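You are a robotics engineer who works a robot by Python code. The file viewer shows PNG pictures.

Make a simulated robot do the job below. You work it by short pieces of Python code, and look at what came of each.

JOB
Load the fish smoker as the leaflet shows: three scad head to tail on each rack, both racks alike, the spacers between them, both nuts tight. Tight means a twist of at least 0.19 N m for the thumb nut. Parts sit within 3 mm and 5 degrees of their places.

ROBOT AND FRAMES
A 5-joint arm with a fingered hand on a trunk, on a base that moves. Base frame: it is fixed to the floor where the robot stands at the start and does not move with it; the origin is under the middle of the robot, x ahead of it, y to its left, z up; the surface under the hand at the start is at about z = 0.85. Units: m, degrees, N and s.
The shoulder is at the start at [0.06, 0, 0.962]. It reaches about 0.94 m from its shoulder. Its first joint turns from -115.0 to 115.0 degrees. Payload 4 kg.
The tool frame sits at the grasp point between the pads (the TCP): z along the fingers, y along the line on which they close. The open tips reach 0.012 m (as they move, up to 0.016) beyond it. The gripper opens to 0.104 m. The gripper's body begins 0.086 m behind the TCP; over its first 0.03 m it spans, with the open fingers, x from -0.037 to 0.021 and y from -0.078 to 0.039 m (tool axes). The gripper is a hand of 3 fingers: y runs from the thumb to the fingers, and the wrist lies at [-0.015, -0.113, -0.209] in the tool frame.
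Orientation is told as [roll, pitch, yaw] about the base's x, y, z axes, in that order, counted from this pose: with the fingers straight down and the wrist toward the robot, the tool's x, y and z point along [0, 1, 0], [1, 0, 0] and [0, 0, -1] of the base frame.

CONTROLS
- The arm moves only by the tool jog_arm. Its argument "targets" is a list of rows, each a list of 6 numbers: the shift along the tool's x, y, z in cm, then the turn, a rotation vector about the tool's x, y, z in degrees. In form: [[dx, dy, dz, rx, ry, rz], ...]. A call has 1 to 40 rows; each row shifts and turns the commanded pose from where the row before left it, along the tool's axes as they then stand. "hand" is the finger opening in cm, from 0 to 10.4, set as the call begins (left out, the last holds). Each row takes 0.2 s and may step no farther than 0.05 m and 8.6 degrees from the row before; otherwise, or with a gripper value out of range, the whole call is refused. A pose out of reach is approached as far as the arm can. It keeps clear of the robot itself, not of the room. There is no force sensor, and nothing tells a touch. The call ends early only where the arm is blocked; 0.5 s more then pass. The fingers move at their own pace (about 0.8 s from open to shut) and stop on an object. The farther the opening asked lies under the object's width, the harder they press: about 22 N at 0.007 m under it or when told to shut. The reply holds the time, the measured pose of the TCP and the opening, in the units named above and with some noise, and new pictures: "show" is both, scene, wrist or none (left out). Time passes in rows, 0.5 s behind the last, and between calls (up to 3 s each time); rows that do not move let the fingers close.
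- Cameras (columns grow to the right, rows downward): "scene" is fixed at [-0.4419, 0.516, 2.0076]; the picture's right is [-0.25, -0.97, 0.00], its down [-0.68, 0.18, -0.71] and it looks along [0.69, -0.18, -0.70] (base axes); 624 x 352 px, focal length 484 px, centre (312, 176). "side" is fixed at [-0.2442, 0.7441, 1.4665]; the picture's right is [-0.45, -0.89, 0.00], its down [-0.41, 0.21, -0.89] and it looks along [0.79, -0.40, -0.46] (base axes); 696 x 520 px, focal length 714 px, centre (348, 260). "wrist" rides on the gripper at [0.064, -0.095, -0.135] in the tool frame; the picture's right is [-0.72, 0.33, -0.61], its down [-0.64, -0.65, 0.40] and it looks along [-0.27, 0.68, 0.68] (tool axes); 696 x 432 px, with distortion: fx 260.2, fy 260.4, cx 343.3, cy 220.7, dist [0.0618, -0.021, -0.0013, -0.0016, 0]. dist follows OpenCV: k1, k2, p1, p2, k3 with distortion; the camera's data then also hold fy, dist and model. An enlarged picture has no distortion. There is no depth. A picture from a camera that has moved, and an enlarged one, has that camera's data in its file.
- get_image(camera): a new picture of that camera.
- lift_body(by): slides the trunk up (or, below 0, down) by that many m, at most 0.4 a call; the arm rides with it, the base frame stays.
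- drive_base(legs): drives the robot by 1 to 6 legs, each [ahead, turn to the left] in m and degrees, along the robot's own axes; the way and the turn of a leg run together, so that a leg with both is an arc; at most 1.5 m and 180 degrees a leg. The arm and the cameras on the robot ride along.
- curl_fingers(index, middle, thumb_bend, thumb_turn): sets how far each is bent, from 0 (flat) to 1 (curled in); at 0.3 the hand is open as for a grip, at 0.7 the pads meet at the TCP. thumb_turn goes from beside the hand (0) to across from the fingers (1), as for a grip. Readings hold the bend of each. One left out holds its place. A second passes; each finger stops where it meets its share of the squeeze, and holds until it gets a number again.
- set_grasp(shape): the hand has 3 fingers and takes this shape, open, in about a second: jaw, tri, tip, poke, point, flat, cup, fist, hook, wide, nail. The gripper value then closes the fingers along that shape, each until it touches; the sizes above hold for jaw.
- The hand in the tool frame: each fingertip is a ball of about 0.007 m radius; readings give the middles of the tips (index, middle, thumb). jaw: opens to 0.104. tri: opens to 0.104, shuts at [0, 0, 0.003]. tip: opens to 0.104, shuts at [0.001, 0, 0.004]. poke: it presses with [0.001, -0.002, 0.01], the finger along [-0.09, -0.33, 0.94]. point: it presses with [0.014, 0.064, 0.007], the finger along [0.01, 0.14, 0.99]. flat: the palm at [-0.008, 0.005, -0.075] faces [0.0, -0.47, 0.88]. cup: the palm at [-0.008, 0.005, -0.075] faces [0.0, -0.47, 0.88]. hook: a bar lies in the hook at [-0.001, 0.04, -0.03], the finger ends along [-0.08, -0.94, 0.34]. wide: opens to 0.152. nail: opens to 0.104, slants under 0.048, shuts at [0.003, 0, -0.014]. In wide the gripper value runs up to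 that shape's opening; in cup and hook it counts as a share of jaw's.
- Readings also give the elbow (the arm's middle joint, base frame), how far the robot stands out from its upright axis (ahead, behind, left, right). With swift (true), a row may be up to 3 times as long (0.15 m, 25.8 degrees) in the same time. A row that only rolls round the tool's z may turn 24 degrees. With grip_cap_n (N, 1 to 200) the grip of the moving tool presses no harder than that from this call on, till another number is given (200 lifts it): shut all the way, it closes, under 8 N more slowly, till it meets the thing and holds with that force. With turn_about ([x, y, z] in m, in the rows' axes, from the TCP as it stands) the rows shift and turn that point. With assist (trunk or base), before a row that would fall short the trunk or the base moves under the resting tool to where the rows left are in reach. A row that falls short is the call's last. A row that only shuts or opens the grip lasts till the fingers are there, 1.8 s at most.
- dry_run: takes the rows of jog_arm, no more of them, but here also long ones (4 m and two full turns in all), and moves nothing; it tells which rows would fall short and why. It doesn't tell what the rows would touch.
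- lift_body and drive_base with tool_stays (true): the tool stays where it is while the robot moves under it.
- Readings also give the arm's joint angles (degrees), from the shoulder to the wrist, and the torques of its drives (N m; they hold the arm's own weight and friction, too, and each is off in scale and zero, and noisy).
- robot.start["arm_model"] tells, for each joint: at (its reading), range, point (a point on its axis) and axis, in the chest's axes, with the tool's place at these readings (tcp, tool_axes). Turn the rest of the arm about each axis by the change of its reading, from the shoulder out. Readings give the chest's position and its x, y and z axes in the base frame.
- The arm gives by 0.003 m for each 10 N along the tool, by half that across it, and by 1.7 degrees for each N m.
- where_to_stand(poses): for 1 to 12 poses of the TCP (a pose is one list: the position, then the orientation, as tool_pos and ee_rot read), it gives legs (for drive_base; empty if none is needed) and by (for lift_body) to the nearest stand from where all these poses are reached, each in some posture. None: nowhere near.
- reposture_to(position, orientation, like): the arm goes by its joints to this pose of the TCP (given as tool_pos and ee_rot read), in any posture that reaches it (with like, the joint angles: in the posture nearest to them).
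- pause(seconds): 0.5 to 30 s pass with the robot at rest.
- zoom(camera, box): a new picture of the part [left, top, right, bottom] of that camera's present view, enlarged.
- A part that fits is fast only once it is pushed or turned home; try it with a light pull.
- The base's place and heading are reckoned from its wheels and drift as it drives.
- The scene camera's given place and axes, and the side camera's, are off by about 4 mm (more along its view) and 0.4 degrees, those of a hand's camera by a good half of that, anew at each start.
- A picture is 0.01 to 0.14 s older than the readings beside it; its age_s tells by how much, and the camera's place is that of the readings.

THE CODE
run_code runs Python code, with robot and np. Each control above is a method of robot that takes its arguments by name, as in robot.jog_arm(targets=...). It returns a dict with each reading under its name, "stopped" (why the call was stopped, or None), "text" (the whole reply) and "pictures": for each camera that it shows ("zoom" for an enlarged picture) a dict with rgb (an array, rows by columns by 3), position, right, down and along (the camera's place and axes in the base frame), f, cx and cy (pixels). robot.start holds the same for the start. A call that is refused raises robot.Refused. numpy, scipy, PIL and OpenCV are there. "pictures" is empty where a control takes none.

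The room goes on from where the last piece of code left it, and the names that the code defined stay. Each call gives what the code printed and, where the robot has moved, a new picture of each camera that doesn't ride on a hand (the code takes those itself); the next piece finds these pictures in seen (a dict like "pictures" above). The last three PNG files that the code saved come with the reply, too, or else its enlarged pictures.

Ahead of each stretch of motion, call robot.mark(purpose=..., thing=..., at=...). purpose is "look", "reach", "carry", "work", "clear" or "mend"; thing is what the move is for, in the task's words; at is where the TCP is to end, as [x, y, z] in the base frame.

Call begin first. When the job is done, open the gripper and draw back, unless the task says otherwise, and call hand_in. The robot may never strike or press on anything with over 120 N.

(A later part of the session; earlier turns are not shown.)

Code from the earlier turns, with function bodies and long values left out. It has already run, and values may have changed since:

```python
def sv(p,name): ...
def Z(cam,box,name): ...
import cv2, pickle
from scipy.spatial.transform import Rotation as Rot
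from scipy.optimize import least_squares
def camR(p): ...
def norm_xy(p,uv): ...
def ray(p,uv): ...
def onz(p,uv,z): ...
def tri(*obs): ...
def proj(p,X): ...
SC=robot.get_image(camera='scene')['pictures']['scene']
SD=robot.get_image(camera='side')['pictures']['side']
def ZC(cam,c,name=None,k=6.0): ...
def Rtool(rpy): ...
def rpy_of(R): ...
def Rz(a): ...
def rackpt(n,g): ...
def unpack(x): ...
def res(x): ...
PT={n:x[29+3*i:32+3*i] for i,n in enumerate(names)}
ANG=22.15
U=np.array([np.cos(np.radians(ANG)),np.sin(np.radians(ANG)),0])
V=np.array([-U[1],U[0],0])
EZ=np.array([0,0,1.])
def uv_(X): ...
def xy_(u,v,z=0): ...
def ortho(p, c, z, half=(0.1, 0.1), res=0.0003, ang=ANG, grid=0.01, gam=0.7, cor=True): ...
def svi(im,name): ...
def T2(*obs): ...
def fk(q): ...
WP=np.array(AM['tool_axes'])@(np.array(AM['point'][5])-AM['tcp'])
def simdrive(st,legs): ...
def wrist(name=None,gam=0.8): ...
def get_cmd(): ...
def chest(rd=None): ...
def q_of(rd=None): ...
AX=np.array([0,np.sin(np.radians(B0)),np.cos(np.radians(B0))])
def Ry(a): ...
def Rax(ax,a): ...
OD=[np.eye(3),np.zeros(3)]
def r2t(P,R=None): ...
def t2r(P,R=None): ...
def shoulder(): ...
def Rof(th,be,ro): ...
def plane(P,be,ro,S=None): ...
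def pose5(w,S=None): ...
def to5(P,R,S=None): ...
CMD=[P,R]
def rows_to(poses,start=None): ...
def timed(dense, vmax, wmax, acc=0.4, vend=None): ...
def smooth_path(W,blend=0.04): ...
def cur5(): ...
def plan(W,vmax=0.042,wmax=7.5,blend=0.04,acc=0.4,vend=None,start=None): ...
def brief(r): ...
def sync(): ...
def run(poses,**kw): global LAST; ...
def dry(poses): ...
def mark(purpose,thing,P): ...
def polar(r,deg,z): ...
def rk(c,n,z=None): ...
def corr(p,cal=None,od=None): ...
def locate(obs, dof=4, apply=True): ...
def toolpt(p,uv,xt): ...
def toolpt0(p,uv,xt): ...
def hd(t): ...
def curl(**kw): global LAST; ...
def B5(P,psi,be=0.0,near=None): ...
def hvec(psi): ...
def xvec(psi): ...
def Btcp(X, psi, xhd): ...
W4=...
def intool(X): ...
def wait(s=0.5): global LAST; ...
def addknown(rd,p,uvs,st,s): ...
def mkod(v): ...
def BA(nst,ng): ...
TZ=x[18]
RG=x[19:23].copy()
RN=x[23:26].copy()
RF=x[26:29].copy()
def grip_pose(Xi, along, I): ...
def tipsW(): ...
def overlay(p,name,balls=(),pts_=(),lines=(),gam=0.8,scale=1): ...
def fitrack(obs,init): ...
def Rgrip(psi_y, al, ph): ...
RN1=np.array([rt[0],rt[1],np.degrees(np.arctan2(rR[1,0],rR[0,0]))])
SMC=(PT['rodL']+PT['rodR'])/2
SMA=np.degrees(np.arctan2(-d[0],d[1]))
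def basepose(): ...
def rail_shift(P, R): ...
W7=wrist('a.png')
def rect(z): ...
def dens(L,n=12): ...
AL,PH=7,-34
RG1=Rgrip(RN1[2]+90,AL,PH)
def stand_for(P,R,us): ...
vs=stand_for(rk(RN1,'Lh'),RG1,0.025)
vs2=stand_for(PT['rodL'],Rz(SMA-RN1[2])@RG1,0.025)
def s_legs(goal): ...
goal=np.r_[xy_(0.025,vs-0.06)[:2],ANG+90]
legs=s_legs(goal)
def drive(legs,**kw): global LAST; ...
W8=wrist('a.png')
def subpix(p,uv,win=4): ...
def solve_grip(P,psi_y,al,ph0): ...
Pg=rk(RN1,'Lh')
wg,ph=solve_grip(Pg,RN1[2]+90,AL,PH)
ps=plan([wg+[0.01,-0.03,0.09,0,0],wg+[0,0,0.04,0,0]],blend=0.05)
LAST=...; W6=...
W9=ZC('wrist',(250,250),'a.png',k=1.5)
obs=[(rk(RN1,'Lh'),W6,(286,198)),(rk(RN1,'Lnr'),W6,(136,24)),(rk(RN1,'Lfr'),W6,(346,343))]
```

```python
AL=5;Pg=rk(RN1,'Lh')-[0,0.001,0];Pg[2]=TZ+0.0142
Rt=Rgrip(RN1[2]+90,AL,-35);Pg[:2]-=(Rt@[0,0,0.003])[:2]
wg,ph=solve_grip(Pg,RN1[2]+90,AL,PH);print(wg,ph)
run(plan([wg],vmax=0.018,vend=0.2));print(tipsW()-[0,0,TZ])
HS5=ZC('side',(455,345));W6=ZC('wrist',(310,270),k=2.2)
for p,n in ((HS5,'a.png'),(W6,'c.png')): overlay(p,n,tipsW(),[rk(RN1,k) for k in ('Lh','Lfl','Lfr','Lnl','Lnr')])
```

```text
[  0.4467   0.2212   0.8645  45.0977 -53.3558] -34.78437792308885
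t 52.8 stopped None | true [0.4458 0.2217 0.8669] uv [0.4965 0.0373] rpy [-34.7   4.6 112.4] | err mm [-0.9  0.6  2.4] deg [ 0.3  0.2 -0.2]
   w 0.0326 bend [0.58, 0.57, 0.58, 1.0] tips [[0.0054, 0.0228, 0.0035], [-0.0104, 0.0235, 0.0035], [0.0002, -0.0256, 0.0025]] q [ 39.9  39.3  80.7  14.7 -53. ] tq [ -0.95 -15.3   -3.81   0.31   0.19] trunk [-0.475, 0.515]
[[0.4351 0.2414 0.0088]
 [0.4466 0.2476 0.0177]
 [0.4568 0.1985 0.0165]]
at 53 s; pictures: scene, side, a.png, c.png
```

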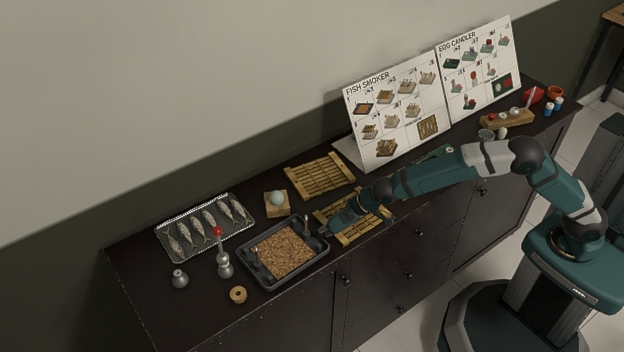

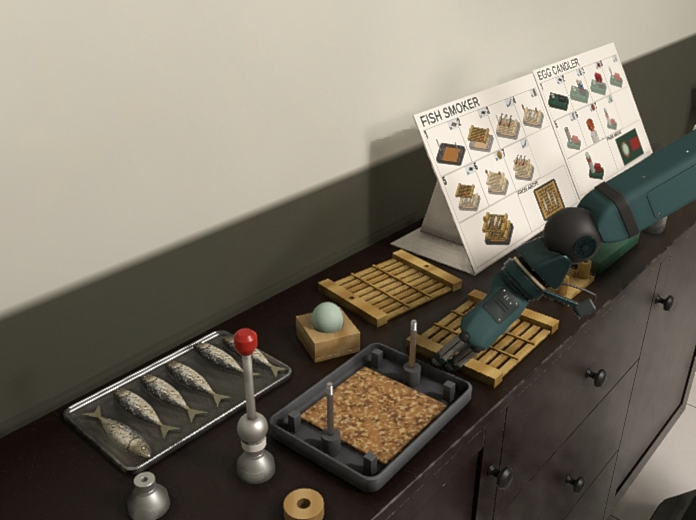

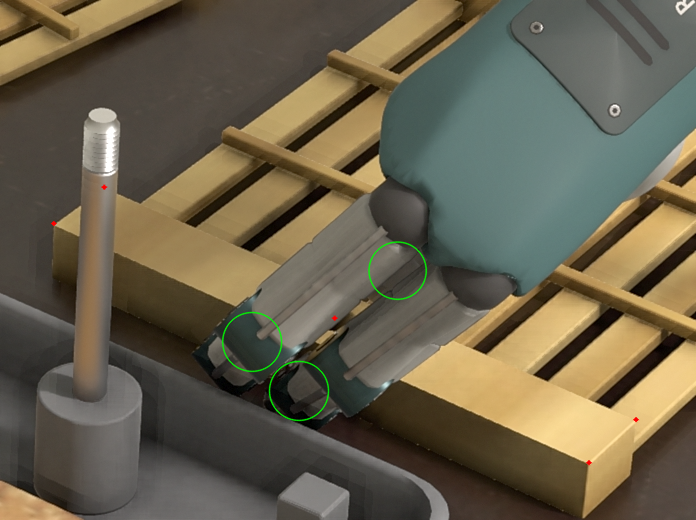

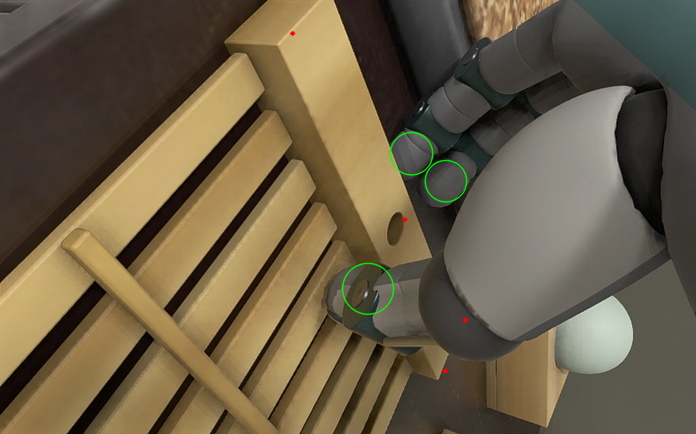

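```python
def grip(hand,n=1,**kw):
    global LAST
    LAST=robot.jog_arm(targets=[[0,0,0,0,0,0]]*n,hand=hand,**kw);brief(LAST)
wg,ph=solve_grip(Pg+[0,0,0.001],RN1[2]+90,4,PH)
run([pose5(wg)],hand=2.6)
grip(0)
mark('carry','rack',PT['rodL']-[0,0,0.06])
run(plan([wg+[0,0,0.02,0,0]],vmax=0.01))
K1=ZC('side',(484,335),'a.png',k=4.4);K2=ZC('scene',(352,213),'b.png');W6=ZC('wrist',(250,250),'c.png',k=1.5)
```

```text
t 53.5 stopped None | true [0.4454 0.2214 0.8664] uv [0.496  0.0372] rpy [-35.8   3.9 112.7] | err mm [-1.3  0.2  0.9] deg [ 0.1 -0.   0.1]
   w 0.0258 bend [0.62, 0.63, 0.62, 1.0] tips [[0.0064, 0.0178, 0.003], [-0.0113, 0.0183, 0.0034], [0.0014, -0.0137, 0.0011]] q [ 39.8  38.8  82.2  12.5 -53.6] tq [ -0.15 -16.52  -5.88  -0.17   0.07] trunk [-0.475, 0.515]
t 54.4 stopped None | true [0.4459 0.2219 0.8656] uv [0.4967 0.0373] rpy [-35.8   4.1 112.8] | err mm [-0.8  0.7  0.1] deg [-0.1 -0.1  0.2]
   w 0.0219 bend [0.62, 0.63, 0.63, 1.0] tips [[0.0059, 0.018, 0.0043], [-0.0107, 0.0175, 0.0028], [-0.0002, -0.0134, 0.0021]] q [ 39.8  38.8  82.2  12.5 -53.6] tq [  0.   -17.02  -5.73  -0.51   0.13] trunk [-0.475, 0.515]
t 56.0 stopped None | true [0.4468 0.2212 0.8854] uv [0.4972 0.0364] rpy [-35.8   4.1 112.8] | err mm [ 0.1  0.  -0.1] deg [-0.1 -0.1  0.2]
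   w 0.0187 bend [0.62, 0.64, 0.64, 1.0] tips [[0.0059, 0.018, 0.0043], [-0.0109, 0.0154, 0.0032], [0.0007, -0.013, 0.0023]] q [ 39.8  37.4  81.1  15.  -53.6] tq [ -0.18 -18.84  -7.01  -0.75   0.07] trunk [-0.475, 0.515]
at 56 s; pictures: scene, side, a.png, b.png, c.png
```

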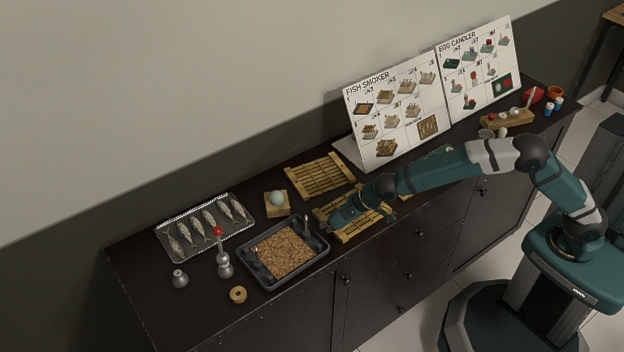

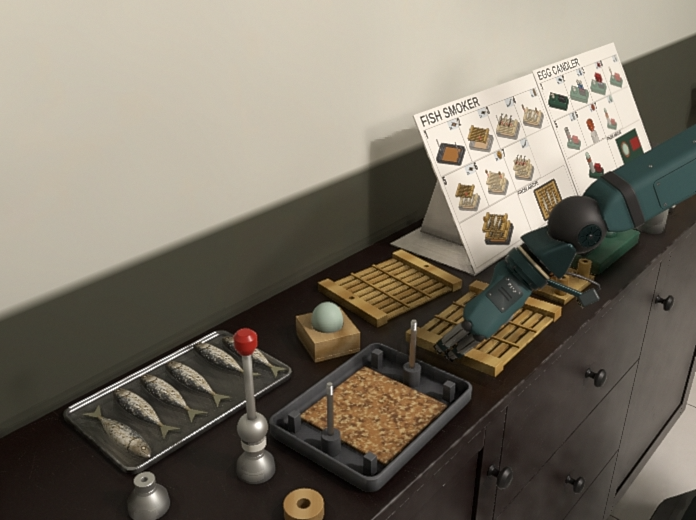

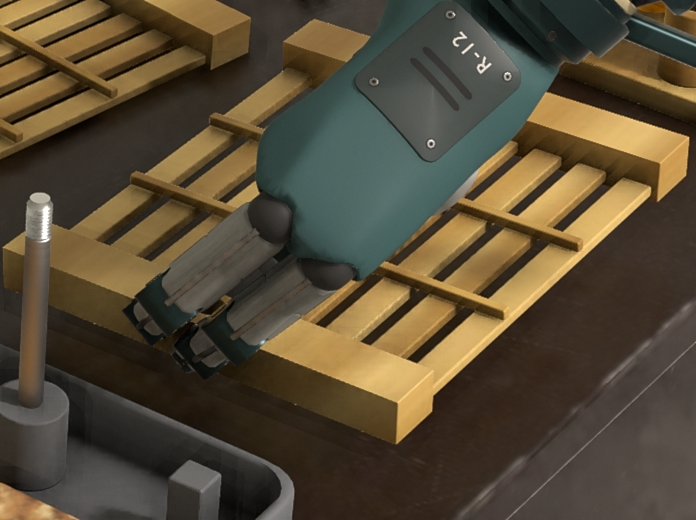

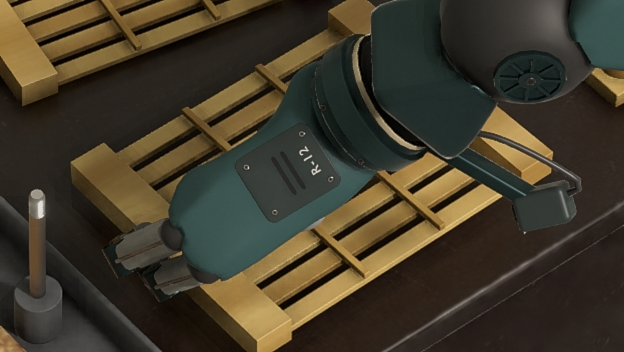

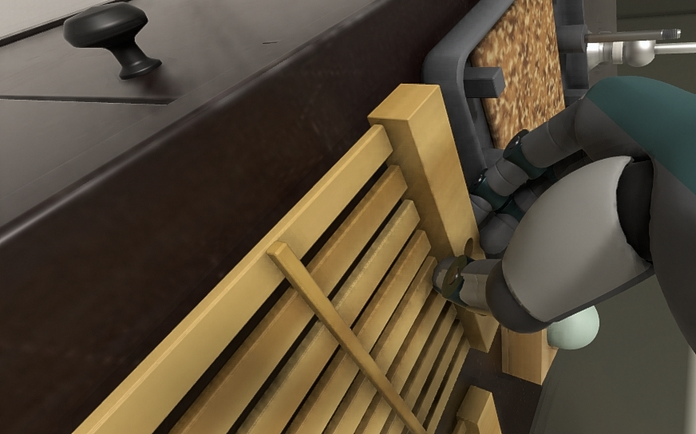

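```python
rt,rR=fitrack([('Lnl',K1,(398,402)),('Lnr',K1,(434,371)),('Lnl0',K1,(396,444)),('Lfl',K1,(2,247)),('Rnl',K1,(660,164)),('Rnr',K1,(690,139)),('Rnl0',K1,(657,201)),('Rfl',K1,(283,41)),('Rfr',K1,(316,19)),
('Lfl',K2,(70,163)),('Lfr',K2,(104,143)),('Lnl',K2,(257,342)),('Lnr',K2,(291,318)),('Rfl',K2,(328,10)),('Rnr',K2,(553,153))],[RN[0],RN[1],TZ+0.02,RN[2]])
def inhand(t,R):
    Pc,Rc_=r2t(*CMD);return Rc_.T@(t-Pc),Rc_.T@R
HOLD=inhand(rt,rR);print(HOLD[0],(tipsW()-rt)@rR)
```

```text
rack [ 0.4778  0.1448  0.8711 21.9869 -1.5525  2.9635] (yaw, left-up, far-down) res [-0.2  1.  -0.4 -0.6  0.1  0.1  0.4 -0.2  0.9 -0.2 -0.4 -1.3  0.7  1.1  0.3  0.5 -1.7 -0.2  0.2 -1.1 -0.5 -0.5 -0.  -0.8  0.2  1.4  0.4  1.1  0.3 -0.3]
  Lh [0.4457 0.226  0.8842] Rh [0.511  0.0651 0.8889]
[ 0.0123 -0.0812  0.0159] [[-0.003   0.0996  0.0086]
 [ 0.0094  0.0977  0.0201]
 [ 0.0001  0.0689  0.0148]]
at 56 s; pictures: none, as the robot has not moved
```

```python
def hand_for(t,R,H=None):
    H=H or HOLD;Rh=R@H[1].T;return t-Rh@H[0],Rh
tgt=np.r_[SMC[:2],0.970];Ph,Rh=hand_for(tgt,Rz(SMA));s,dist=rail_shift(Ph,Rh);print(s,dist,Ph,rpy_of(Rh))
e=hvec(basepose()[2]);w=to5(Ph-s*e,Rh);print(w,cur5(),uv_(w[:3]))
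ps=plan([cur5()+[0,0,0.085,0,0],w],vmax=0.025,blend=0.03)
if dry(ps):
    mark('carry','rack',Ph)
    run(ps);drive([[round(float(s),4),0]])
    K1=ZC('side',(372,365),'a.png',k=3.4);K2=ZC('scene',(282,228),'b.png',k=5);W6=ZC('wrist',(290,230),'c.png',k=1.5)
```

```text
0.20919106017239616 0.6251034501171373 [0.3625 0.4551 0.9866] [-38.7059   2.477  114.9295]
[  0.4428   0.2619   0.9866  49.558  -55.1726] [  0.4467   0.2212   0.8855  46.4649 -53.4578] [0.5089 0.0757 0.9866]
7 rows: every row is in reach
t 57.9 stopped None | true [0.4412 0.2623 0.986 ] uv [0.5075 0.0766] rpy [-38.8   2.4 115.1] | err mm [-1.6  0.3 -0.6] deg [ 0.1 -0.1  0.2]
   w 0.0187 bend [0.62, 0.64, 0.64, 1.0] tips [[0.0059, 0.018, 0.0043], [-0.0109, 0.0154, 0.0032], [0.0007, -0.013, 0.0023]] q [ 38.5  37.9  65.   27.5 -55.2] tq [ -0.16 -19.11  -7.6   -0.81   0.03] trunk [-0.475, 0.515]
stopped None
base uv [ 0.0256 -0.3514] 90.33611149821428
t 59.7 stopped None | true [0.3609 0.4565 0.9865] uv [0.5064 0.2867] rpy [-38.8   2.4 115.1] | err mm [-0.8  0.7 -0.1] deg [0.  0.  0.1]
   w 0.0187 bend [0.62, 0.64, 0.64, 1.0] tips [[0.0059, 0.018, 0.0043], [-0.0109, 0.0154, 0.0032], [0.0007, -0.013, 0.0023]] q [ 38.5  38.   65.   27.4 -55.2] tq [  0.36 -19.07  -7.64  -0.75   0.03] trunk [-0.475, 0.515]
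at 60 s; pictures: scene, side, a.png, b.png, c.png
```

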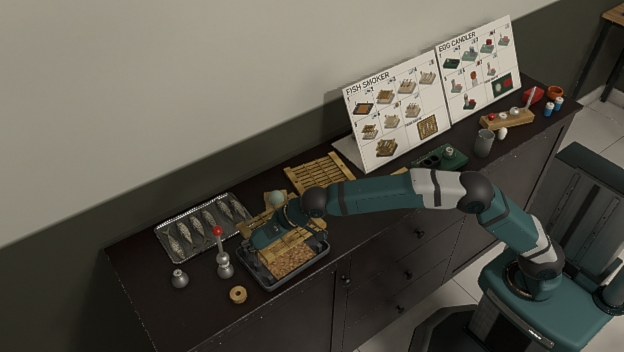

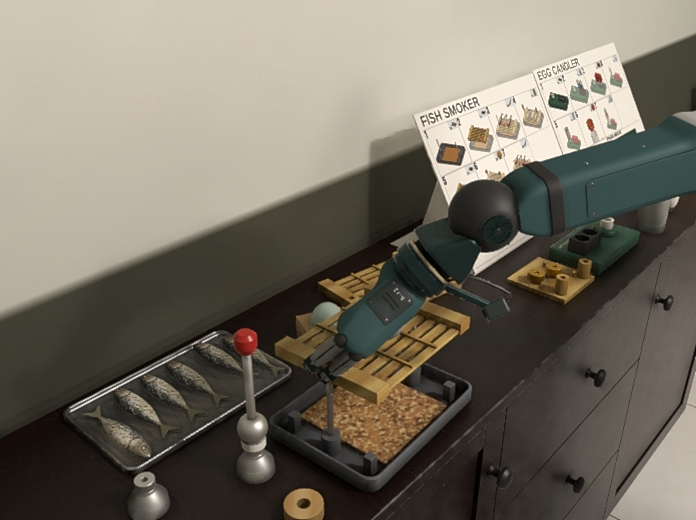

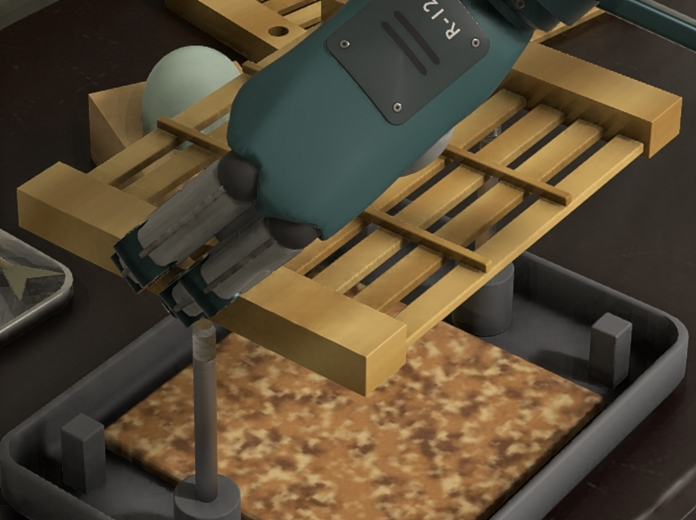

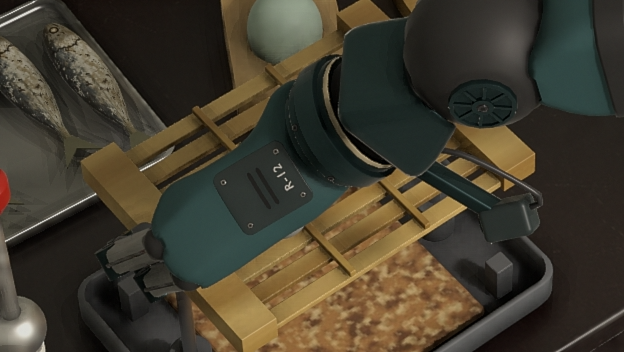

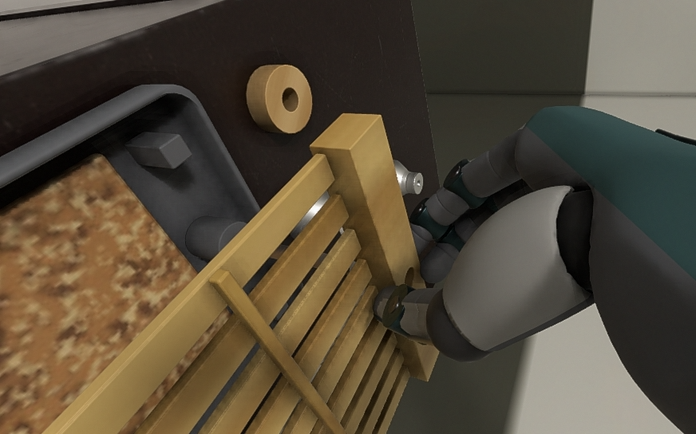

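```python
rt,rR=fitrack([('Lnl',K1,(366,358)),('Lnr',K1,(406,325)),('Lnl0',K1,(365,397)),('Lfl',K1,(17,187)),('Lfr',K1,(59,161)),('Rnl',K1,(652,123)),('Rnr',K1,(683,98)),('Rnl0',K1,(648,158)),
('Lfl',K2,(81,161)),('Lfr',K2,(114,142)),('Lnl',K2,(243,336)),('Lnr',K2,(277,316)),('Rfl',K2,(338,12)),('Rnr',K2,(536,155))],[SMC[0],SMC[1],0.97,SMA])
from scipy.ndimage import map_coordinates,gaussian_filter
def rack_edges():
    E=[]
    for s in 'LR':
        c=[rackpt(s+k,RG) for k in ('fl','fr','nr','nl')];E+=[(c[i],c[(i+1)%4]) for i in range(4)]
        E+=[(rackpt(s+'nl0',RG),rackpt(s+'nr0',RG)),(rackpt(s+'nr',RG),rackpt(s+'nr0',RG))]
    E+=[(rackpt('Lfl0',RG),rackpt('Lnl0',RG))]
    return E
def edgefit(pics,t,R,E,free=range(6),show=None,search=(4,2.5,2)):
    G=[gaussian_filter(np.asarray(p['rgb'],float)**0.7,(0.8,0.8,0)) for p in pics];Q=[corr(p) for p in pics]
    for sr in search:
        M=[]
        for g,q in zip(G,Q):
            for a,b in E:
                n=max(3,int(np.linalg.norm(b-a)/0.003));X=a+(b-a)*np.linspace(0.08,0.92,n)[:,None]
                p0=proj(q,t+X@R.T);p1=proj(q,t+(X+(b-a)*1e-3)@R.T);tn=p1-p0;tn/=np.linalg.norm(tn,axis=1)[:,None];nr=np.c_[-tn[:,1],tn[:,0]]
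                o=np.arange(-sr-1,sr+1.01,0.25)
                for Xk,pk,nk,tk in zip(X,p0,nr,tn):
                    if not(6<pk[0]<g.shape[1]-6 and 6<pk[1]<g.shape[0]-6): continue
                    S_=pk+o[:,None,None]*nk+np.arange(-2,3)[None,:,None]*tk
                    v=np.stack([map_coordinates(g[...,c],[S_[...,1],S_[...,0]],order=1).mean(1) for c in range(3)],1)
                    gr=np.linalg.norm(v[4:]-v[:-4],axis=1);i=gr.argmax()
                    wood=max(v[0,0]-v[0,2],v[-1,0]-v[-1,2])>5
                    if 0<i<len(gr)-1 and gr[i]>2.0 and wood: M.append((q,Xk,pk+nk*o[i+2],nk))
        def mk(v):
            u=np.zeros(6);u[list(free)]=v;return t+u[:3],Rot.from_rotvec(u[3:]).as_matrix()@R
        grp=[(q,np.array([m[1] for m in M if m[0] is q]),np.array([m[2] for m in M if m[0] is q]),np.array([m[3] for m in M if m[0] is q])) for q in Q]
        def f(v):
            t_,R_=mk(v);return np.concatenate([((proj(q,t_+X@R_.T)-P)*N).sum(1) for q,X,P,N in grp if len(X)])
        s=least_squares(f,np.zeros(len(list(free))),loss='cauchy',f_scale=0.5,x_scale=1e-3);t,R=mk(s.x)
    print('edges',len(M),'median',np.median(np.abs(s.fun)).round(2),'t',t,'yaw,far-down,left-up',Rot.from_matrix(R).as_euler('ZYX',degrees=True).round(2))
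    return t,R
def rackfit_auto(t,R,names=('a.png','b.png')):
    cs=proj(corr(SD),t)[0];cc=proj(corr(SC),t)[0]
    P_=[ZC('side',cs+[-45,8]),ZC('side',cs+[50,-5]),ZC('side',cs+[0,25]),ZC('scene',cc)]
    t,R=edgefit(P_,t,R,rack_edges())
    for nm,k in (('L','rodL'),('R','rodR')):
        hb=t+R@(rackpt(nm+'h',RG)*[1,1,0]);print('  hole',nm,'bottom minus rod tip (u,v,z mm)',(1000*uv_(hb-PT[k])).round(1))
    L=[[t+R@a,t+R@b] for a,b in rack_edges()]
    if names: overlay(P_[2],names[0],lines=L,pts_=[PT['rodL'],PT['rodR']]);overlay(P_[3],names[1],lines=L,pts_=[PT['rodL'],PT['rodR']])
    return t,R
print(1000*uv_(rt+rR@(rackpt('Lh',RG)*[1,1,0])-PT['rodL']),1000*uv_(rt+rR@(rackpt('Rh',RG)*[1,1,0])-PT['rodR']))
rt,rR=rackfit_auto(rt,rR)
```

```text
rack [ 0.3985  0.3799  0.9678 24.2596  0.0389  0.1339] (yaw, left-up, far-down) res [-0.2 -0.6 -0.  -0.5  0.1 -0.5  0.2  0.9  0.4  0.1 -0.1 -0.1 -1.   0.3  1.   0.6  0.3 -1.6  0.6 -1.6 -0.5  3.  -0.2  1.3 -0.5  0.7 -0.1 -2. ]
  Lh [0.3628 0.4591 0.9833] Rh [0.4342 0.3007 0.9832]
[ 0.9837 -1.488  12.6535] [ 0.353  -1.2649 13.1707]
edges 324 median 0.26 t [0.3971 0.3808 0.969 ] yaw,far-down,left-up [24.25  0.38  0.06]
  hole L bottom minus rod tip (u,v,z mm) [ 0.  -0.1 13.9]
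  hole R bottom minus rod tip (u,v,z mm) [-0.6  0.2 14.3]
at 60 s; pictures: a.png, b.png
```

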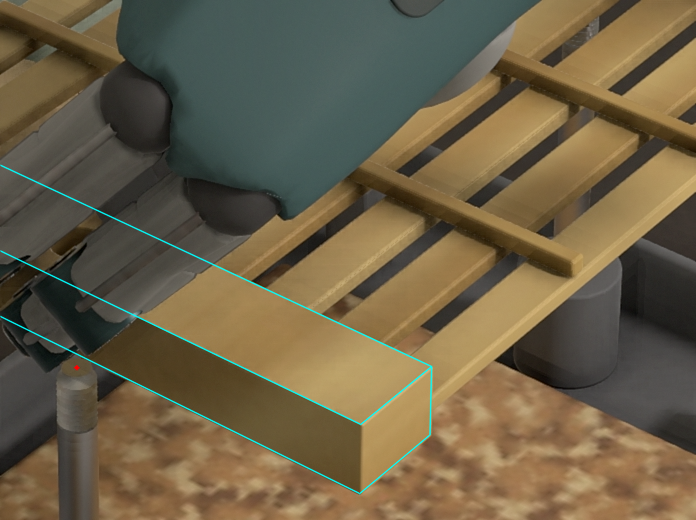

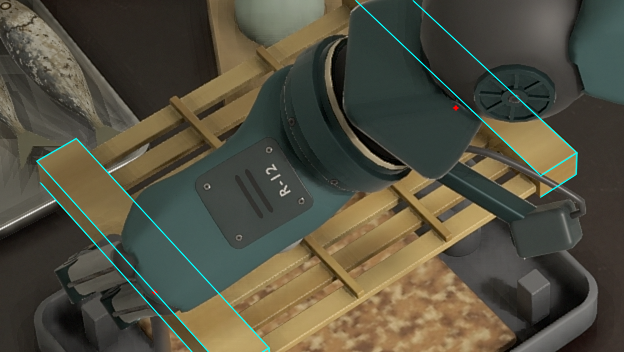

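```python
HOLD=inhand(rt,rR)
def shift(du=0,dv=0,dz=0,w=None):
    w=cur5() if w is None else w;P,R=pose5(w);P2=P+du*U+dv*V+dz*EZ
    return keep(P2,R)
def keep(P,R,wz=3.0):
    # nearest reachable pose to (P,R); yaw counts wz times more than tilt
    w=to5(P,R)
    def f(v):
        r=Rot.from_matrix(pose5(np.r_[P,v])[1]@R.T).as_rotvec();return r*[1,1,wz]
    return np.r_[P,least_squares(f,w[3:]).x]
Ph,Rh=hand_for(np.r_[SMC[:2],0.9485],Rz(SMA));w=keep(Ph+0.0003*V,Rh);print(w-cur5(),np.degrees(Rot.from_matrix(pose5(w)[1]@Rh.T).as_rotvec()))
run(plan([w+[0,0,0.012,0,0],w],vmax=0.005,blend=0.003))
Pc,Rc_=r2t(*CMD);rt,rR=rackfit_auto(Pc+Rc_@HOLD[0],Rc_@HOLD[1])
```

```text
[-0.0002  0.0002 -0.0206  0.2018 -0.3584] [-0.0058 -0.0201 -0.0026]
t 61.5 stopped None | true [0.3616 0.4559 0.9655] uv [0.5068 0.2859] rpy [-39.    2.5 115.2] | err mm [ 0.2 -0.  -0.5] deg [-0.1  0.2 -0. ]
   w 0.018 bend [0.62, 0.63, 0.64, 1.0] tips [[0.005, 0.0178, 0.0041], [-0.0107, 0.0165, 0.0038], [0.0002, -0.0129, 0.0013]] q [ 38.6  38.6  67.4  24.3 -55.5] tq [  0.14 -19.69  -7.59  -0.81   0.06] trunk [-0.475, 0.515]
edges 130 median 0.23 t [0.3983 0.3805 0.9502] yaw,far-down,left-up [24.9   2.31 -1.08]
  hole L bottom minus rod tip (u,v,z mm) [ 0.1 -0.9 -6.6]
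  hole R bottom minus rod tip (u,v,z mm) [ 1.5 -0.6 -2.7]
at 62 s; pictures: scene, side, a.png, b.png
```

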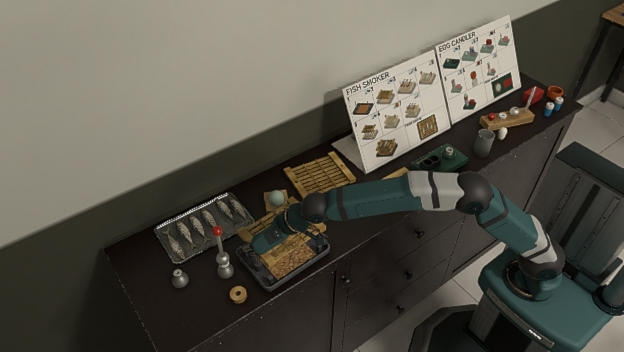

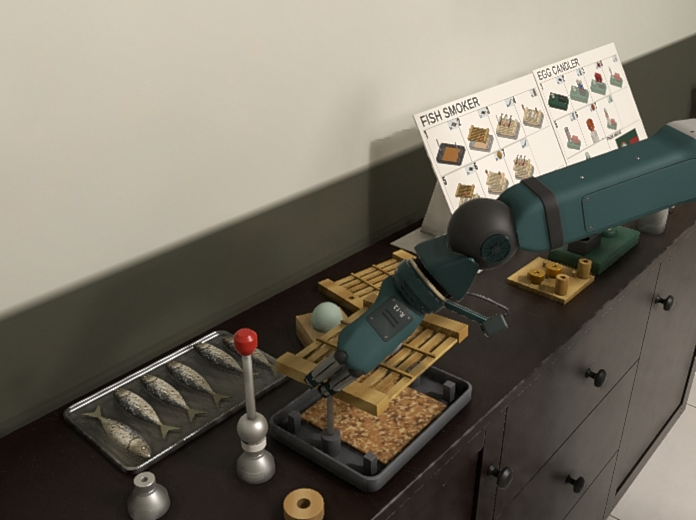

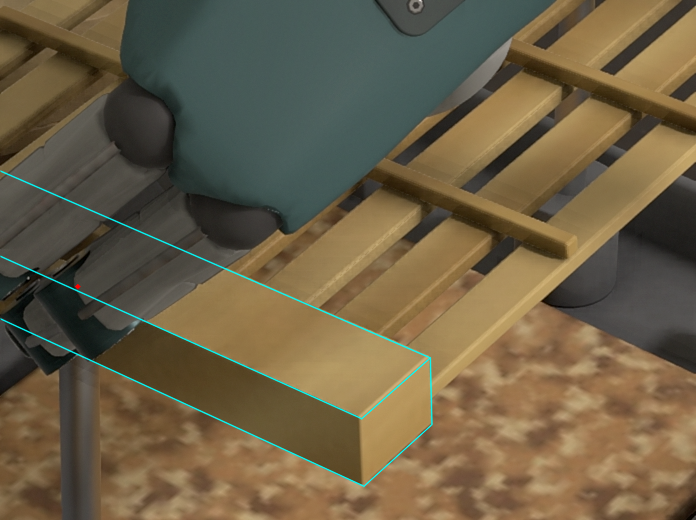

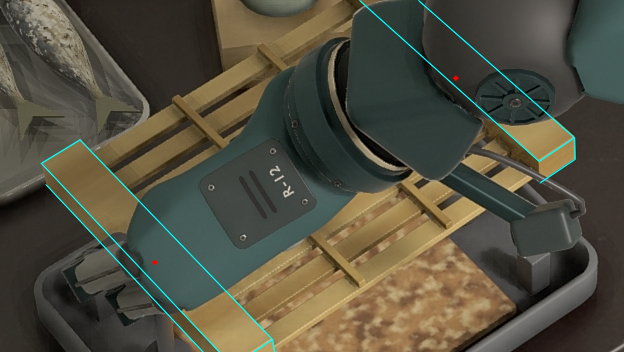

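```python
rt,rR=rackfit_auto(rt,rR,None);rt,rR=rackfit_auto(rt,rR,None)
A_=ZC('side',(430,325));L=[[rt+rR@a,rt+rR@b] for a,b in rack_edges()];overlay(A_,'a.png',lines=L,pts_=[PT['rodR'],rt+rR@rackpt('Rh',RG)])
Z('wrist',[0,200,380,432],'b.png')
```

```text
edges 304 median 0.26 t [0.3982 0.3805 0.9507] yaw,far-down,left-up [24.63  2.72 -1.28]
  hole L bottom minus rod tip (u,v,z mm) [ 0.3 -0.8 -6.4]
  hole R bottom minus rod tip (u,v,z mm) [ 1.  -0.5 -1.9]
edges 304 median 0.27 t [0.3982 0.3805 0.9507] yaw,far-down,left-up [24.62  2.72 -1.28]
  hole L bottom minus rod tip (u,v,z mm) [ 0.3 -0.8 -6.4]
  hole R bottom minus rod tip (u,v,z mm) [ 0.9 -0.5 -1.9]
at 62 s; pictures: a.png, b.png
```

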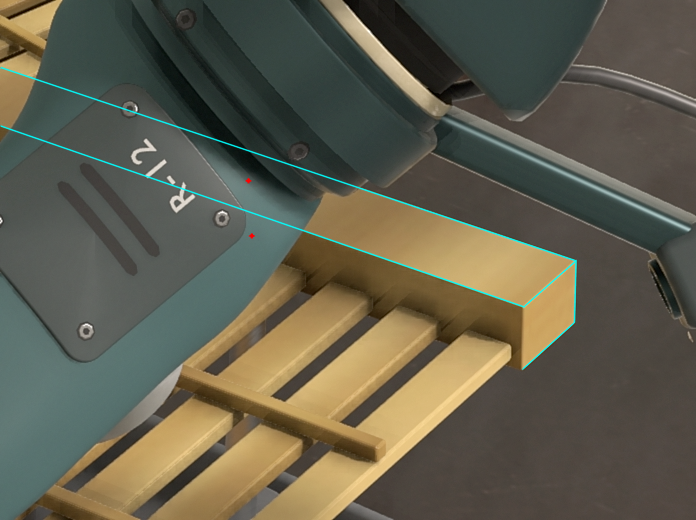

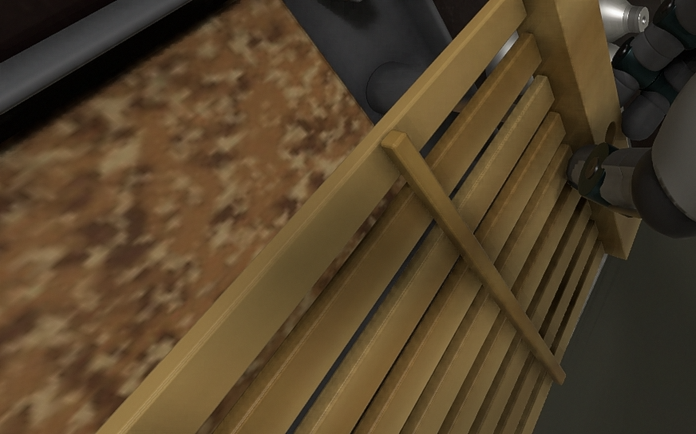

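```python
def yaw_about(X,deg,d=(0,0,0)):
    P,R=r2t(*CMD);Q=Rz(deg);return keep(X+Q@(P-X)+d[0]*U+d[1]*V+d[2]*EZ,Q@R)
w=yaw_about(PT['rodL'],-0.55,(-0.0002,0.0005,0));run([pose5(w)])
Pc,Rc_=r2t(*CMD)
def rackfit2(t,R,names=None):
    cs=proj(corr(SD),t)[0];cc=proj(corr(SC),t)[0]
    P_=[ZC('side',cs+[-45,8]),ZC('side',cs+[50,-5]),ZC('side',cs+[0,25]),ZC('scene',cc)]
    t,R=edgefit(P_,t,R,rack_edges(),search=(12,8,5,3,2))
    for nm,k in (('L','rodL'),('R','rodR')):
        hb=t+R@(rackpt(nm+'h',RG)*[1,1,0]);print('  hole',nm,'bottom minus rod tip (u,v,z mm)',(1000*uv_(hb-PT[k])).round(1))
    L=[[t+R@a,t+R@b] for a,b in rack_edges()]
    overlay(P_[1],'a.png',lines=L,pts_=[PT['rodL'],PT['rodR']])
    return t,R
rt,rR=rackfit2(rt,rR)
```

```text
t 62.0 stopped None | true [0.3608 0.4554 0.9658] uv [0.5059 0.2857] rpy [-38.7   2.1 114.6] | err mm [-0.2 -1.  -0.2] deg [-0.   0.  -0.1]
   w 0.018 bend [0.62, 0.63, 0.64, 1.0] tips [[0.005, 0.0178, 0.0041], [-0.0107, 0.0165, 0.0038], [0.0002, -0.0129, 0.0013]] q [ 38.5  38.6  67.4  24.1 -54.8] tq [  0.07 -18.63  -7.46  -0.66   0.  ] trunk [-0.475, 0.515]
edges 295 median 0.26 t [0.3978 0.3806 0.9498] yaw,far-down,left-up [24.62  2.88 -1.02]
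  hole L bottom minus rod tip (u,v,z mm) [-0.1 -0.6 -6.9]
  hole R bottom minus rod tip (u,v,z mm) [ 0.6 -0.3 -3.2]
at 62 s; pictures: scene, side, a.png
```

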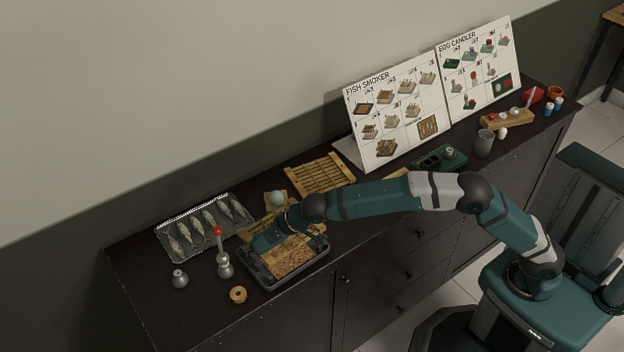

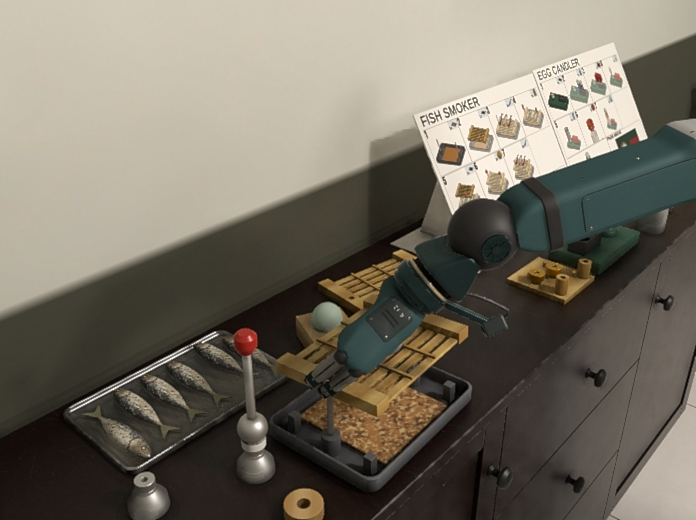

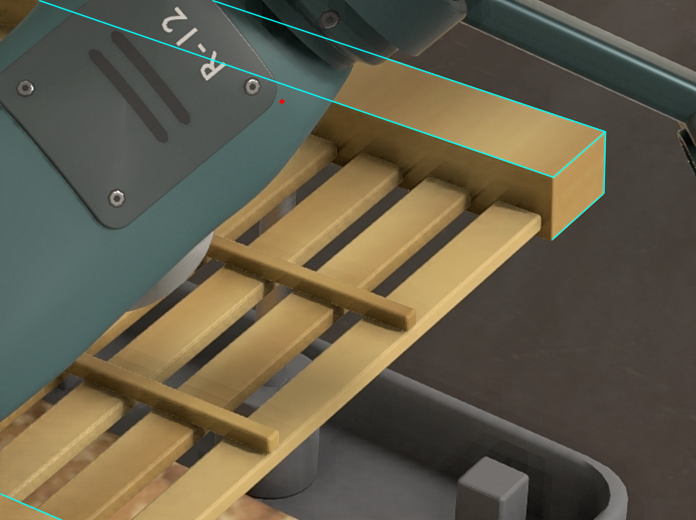

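```python
H1_=inhand(rt,rR);Hm=((HOLD[0]+H1_[0])/2,Rot.from_matrix([HOLD[1],H1_[1]]).mean().as_matrix())
Ph,Rh=hand_for(np.r_[(SMC+0.0005*U-0.0005*V)[:2],0.930],Rz(SMA+0.15),Hm);w=keep(Ph,Rh);print(w-cur5())
ps=plan([w],vmax=0.006);run(ps)
Pc,Rc_=r2t(*CMD);rt,rR=rackfit2(Pc+Rc_@Hm[0],Rc_@Hm[1])
```

```text
[ 0.0003 -0.0008 -0.0185  1.3288 -0.6015]
t 63.6 stopped None | true [0.3627 0.4551 0.9469] uv [0.5075 0.2848] rpy [-39.8   1.5 115. ] | err mm [ 1.4 -0.4 -0.7] deg [-0.2  0.1 -0.1]
   w 0.0177 bend [0.62, 0.63, 0.64, 1.0] tips [[0.005, 0.0178, 0.0041], [-0.0107, 0.0165, 0.0038], [0.0002, -0.0129, 0.0013]] q [ 38.5  38.6  71.   19.4 -55.4] tq [ -0.2  -19.55  -6.8   -0.62   0.06] trunk [-0.475, 0.515]
edges 292 median 0.27 t [0.3977 0.3805 0.9309] yaw,far-down,left-up [24.67  2.   -0.68]
  hole L bottom minus rod tip (u,v,z mm) [ -0.2  -0.6 -25.3]
  hole R bottom minus rod tip (u,v,z mm) [  0.5  -0.3 -22.7]
at 64 s; pictures: scene, side, a.png
```

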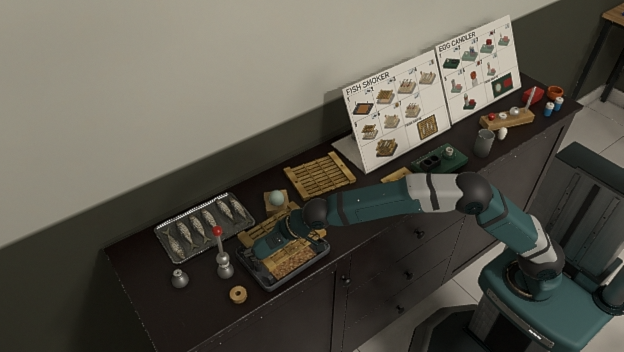

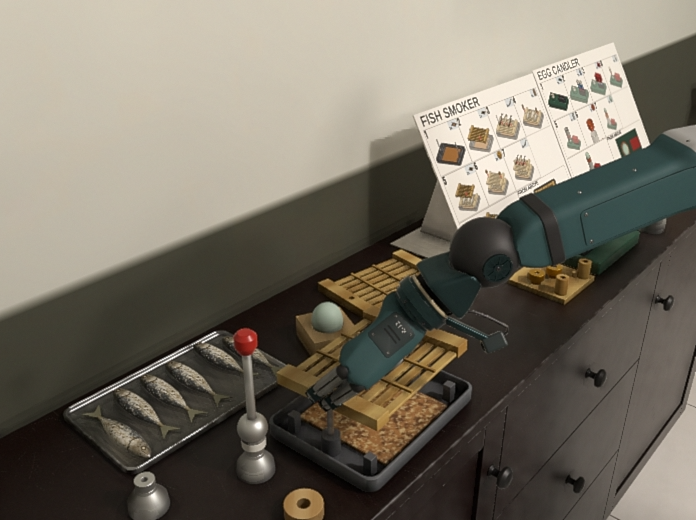

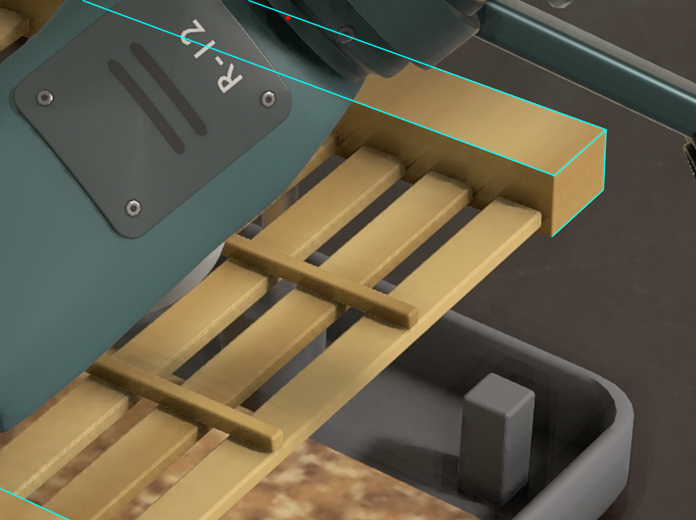

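```python
HOLD=inhand(rt,rR)
Ph,Rh=hand_for(np.r_[rt[:2],0.8802],Rz(24.62));w=keep(Ph,Rh);print(w-cur5())
ps=plan([w],vmax=0.009,vend=0.15);run(ps)
Pc,Rc_=r2t(*CMD);rt,rR=rackfit2(Pc+Rc_@HOLD[0],Rc_@HOLD[1]);W6=ZC('wrist',(290,230),'c.png',k=1.5)
```

```text
[-0.0004 -0.0004 -0.0498  1.8091 -0.0645]
t 65.7 stopped None | true [0.3615 0.455  0.8979] uv [0.5063 0.2852] rpy [-41.   0. 115.] | err mm [ 0.5 -0.1  0.1] deg [-0.   0.2 -0.1]
   w 0.0184 bend [0.62, 0.63, 0.64, 1.0] tips [[0.0057, 0.0176, 0.0041], [-0.0107, 0.0165, 0.0038], [0.0002, -0.0129, 0.0013]] q [ 38.5  40.8  76.5   9.7 -55.2] tq [  0.2  -19.76  -7.19  -0.66   0.04] trunk [-0.475, 0.515]
edges 284 median 0.25 t [0.3976 0.3807 0.8804] yaw,far-down,left-up [24.9  -0.03  0.14]
  hole L bottom minus rod tip (u,v,z mm) [ -0.5  -0.4 -74.6]
  hole R bottom minus rod tip (u,v,z mm) [  0.8  -0.1 -74.4]
at 66 s; pictures: scene, side, a.png, c.png
```

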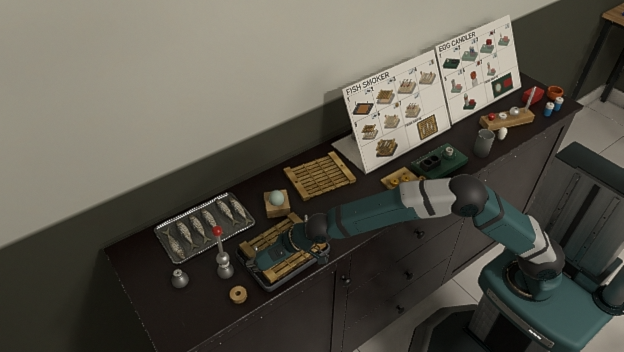

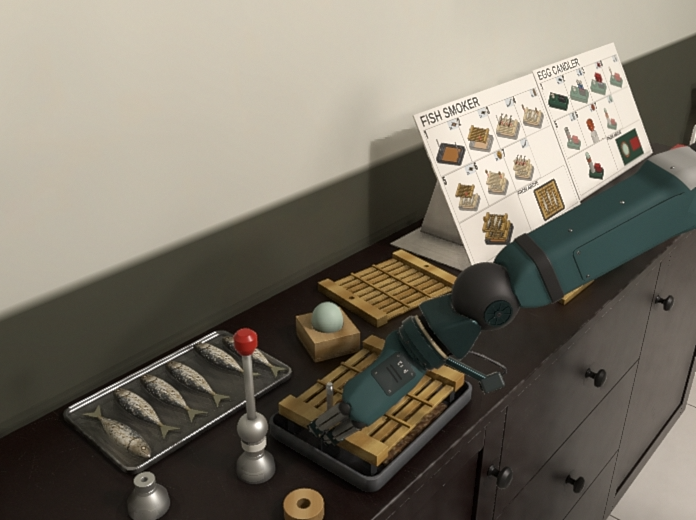

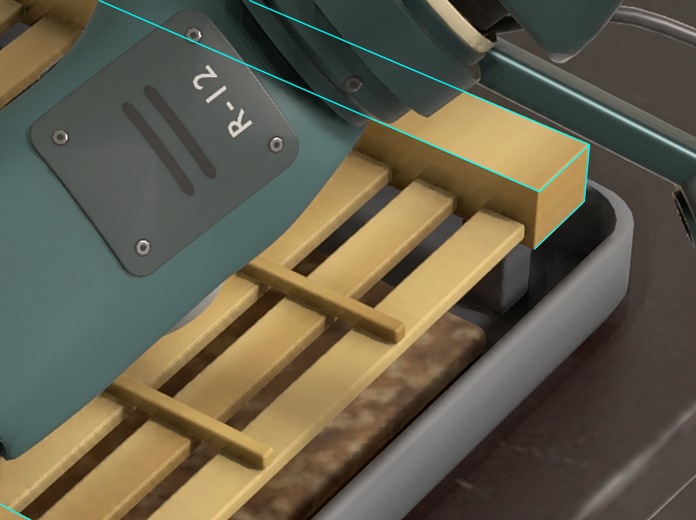

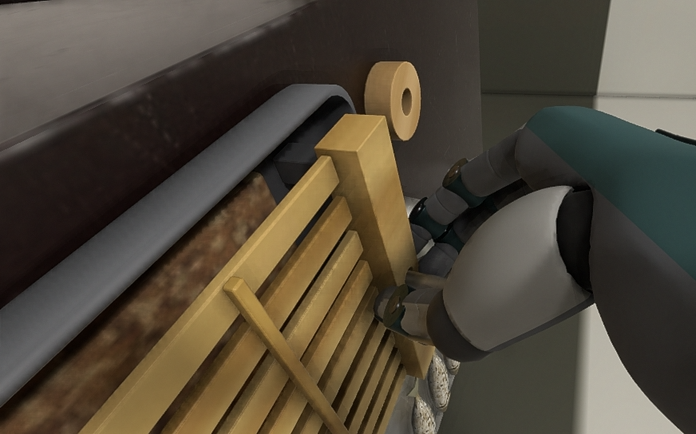

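```python
w0=cur5();P0,Rr0=pose5(w0)
w1=w0+np.r_[-0.03*Rr0[:,2]+[0,0,0.012],0,0];w2=w0+np.r_[-0.06*Rr0[:,2]+[0,0,0.06],0,0]
w3=B5(xy_(0.43,0.20,1.06),ANG+20);print(w3,np.linalg.norm(pose5(w3)[0]+pose5(w3)[1]@WP-shoulder()))
ps=plan([w1,w2,w3],blend=0.03,acc=0.25)
if dry(ps):
    mark('clear','rack',w3)
    grip(3.6,n=2);run(ps)
    L2=Z('side',[527,172,572,226],'a.png');L2['cam']='side'
    rt,rR=edgefit([ZC('side',(335,420)),ZC('side',(410,395)),ZC('scene',(283,245))],rt,rR,rack_edges(),search=(8,5,3,2))
    p=ZC('side',(372,405),k=3.4);overlay(p,'b.png',lines=[[rt+rR@a,rt+rR@b] for a,b in rack_edges()],pts_=[PT['rodL'],PT['rodR']])
```

```text
[ 0.3229  0.3474  1.06    0.     27.8574] 0.7393585049289172
20 rows: would fall short: row 14, 15, 16, 17 (row 14: the arm is stretched; short by 0.006 m and 6.0 degrees; the last pose is in reach with the trunk moved by 0.1 m; with assist the robot looks for a place from which the rows are in reach)
at 66 s; pictures: scene, side
```

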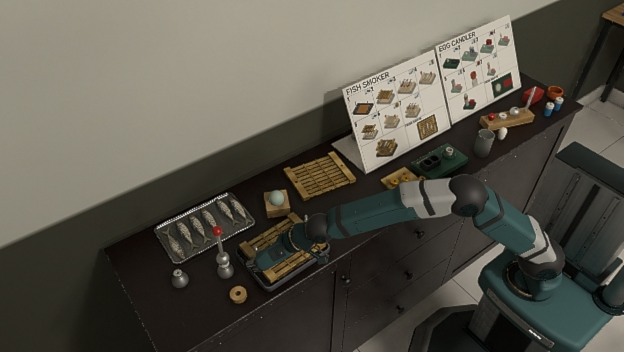

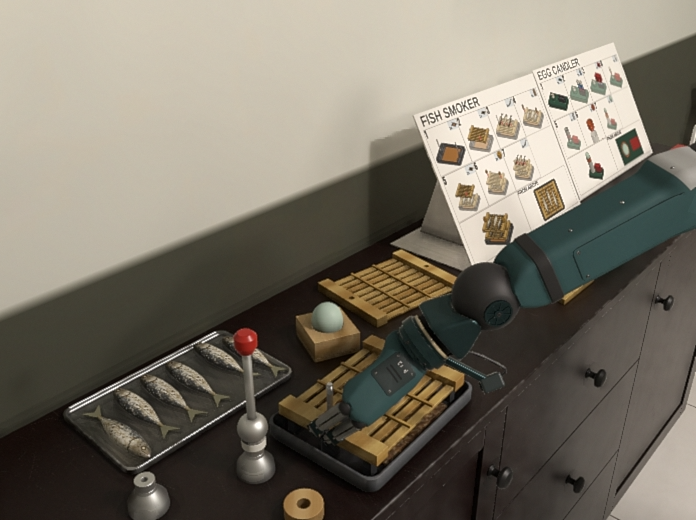

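```python
def lift(by,**kw):
    global LAST
    LAST=robot.lift_body(by=by,**kw);sync();brief(LAST)
ps=plan([w1,w2],blend=0.03,acc=0.25)
if dry(ps):
    mark('clear','rack',w2)
    grip(3.6,n=2);run(ps)
    mark('reach','scad',xy_(0.755,0.316,0.865))
    lift(0.24,tool_stays=True)
    w3=B5(xy_(0.45,0.21,1.03),ANG+10);ps=plan([w3])
    if dry(ps): run(ps)
    L2=Z('side',[527,172,572,226],'a.png');L2['cam']='side'
    rt,rR=edgefit([ZC('side',(335,420)),ZC('side',(410,395)),ZC('scene',(283,245))],rt,rR,rack_edges(),search=(8,5,3,2))
    p=ZC('side',(372,405),k=3.4);overlay(p,'b.png',lines=[[rt+rR@a,rt+rR@b] for a,b in rack_edges()],pts_=[PT['rodL'],PT['rodR']])
```

```text
7 rows: every row is in reach
t 66.9 stopped None | true [0.3618 0.4552 0.8979] uv [0.5068 0.2852] rpy [-41.   0. 115.] | err mm [0.9 0.1 0.1] deg [-0.   0.2 -0.1]
   w 0.0359 bend [0.56, 0.56, 0.57, 1.0] tips [[0.0053, 0.0263, 0.0039], [-0.0106, 0.0265, 0.0037], [0.0004, -0.0252, 0.0031]] q [ 38.5  40.8  76.4   9.9 -55.3] tq [  0.19 -18.57  -6.91  -0.63   0.08] trunk [-0.475, 0.515]
t 68.8 stopped None | true [0.3266 0.4387 1.0024] uv [0.4679 0.2832] rpy [-41.   -0.1 117.3] | err mm [ 1.5  0.3 -0.6] deg [ 0.1  0.3 -0.2]
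   w 0.036 bend [0.56, 0.56, 0.57, 1.0] tips [[0.006, 0.0245, 0.004], [-0.0106, 0.0265, 0.0037], [0.0004, -0.0252, 0.0031]] q [ 36.2  30.6  75.9  20.5 -55.3] tq [  0.3  -16.66  -7.1   -0.76   0.07] trunk [-0.475, 0.515]
t 71.5 stopped None | true [0.3271 0.4377 1.0014] uv [0.468  0.2821] rpy [-41.   -0.1 117.3] | err mm [-0.  -0.3 -0.3] deg [-0.   0.1 -0. ]
   w 0.036 bend [0.56, 0.56, 0.57, 1.0] tips [[0.006, 0.0245, 0.004], [-0.0106, 0.0265, 0.0037], [0.0004, -0.0252, 0.0031]] q [ 36.2  31.   77.   19.  -55.3] tq [  0.02 -16.93  -7.18  -0.7    0.14] trunk [-0.484, 0.506]
17 rows: would fall short: row 12, 13, 14, 15 (row 12: the arm is stretched; short by 0.005 m and 8.0 degrees; the last pose is in reach with the trunk moved by 0.15 m; with assist the robot looks for a place from which the rows are in reach)
edges 400 median 0.27 t [0.3977 0.3809 0.8802] yaw,far-down,left-up [24.77 -0.03  0.01]
at 71 s; pictures: scene, side, a.png, b.png
```

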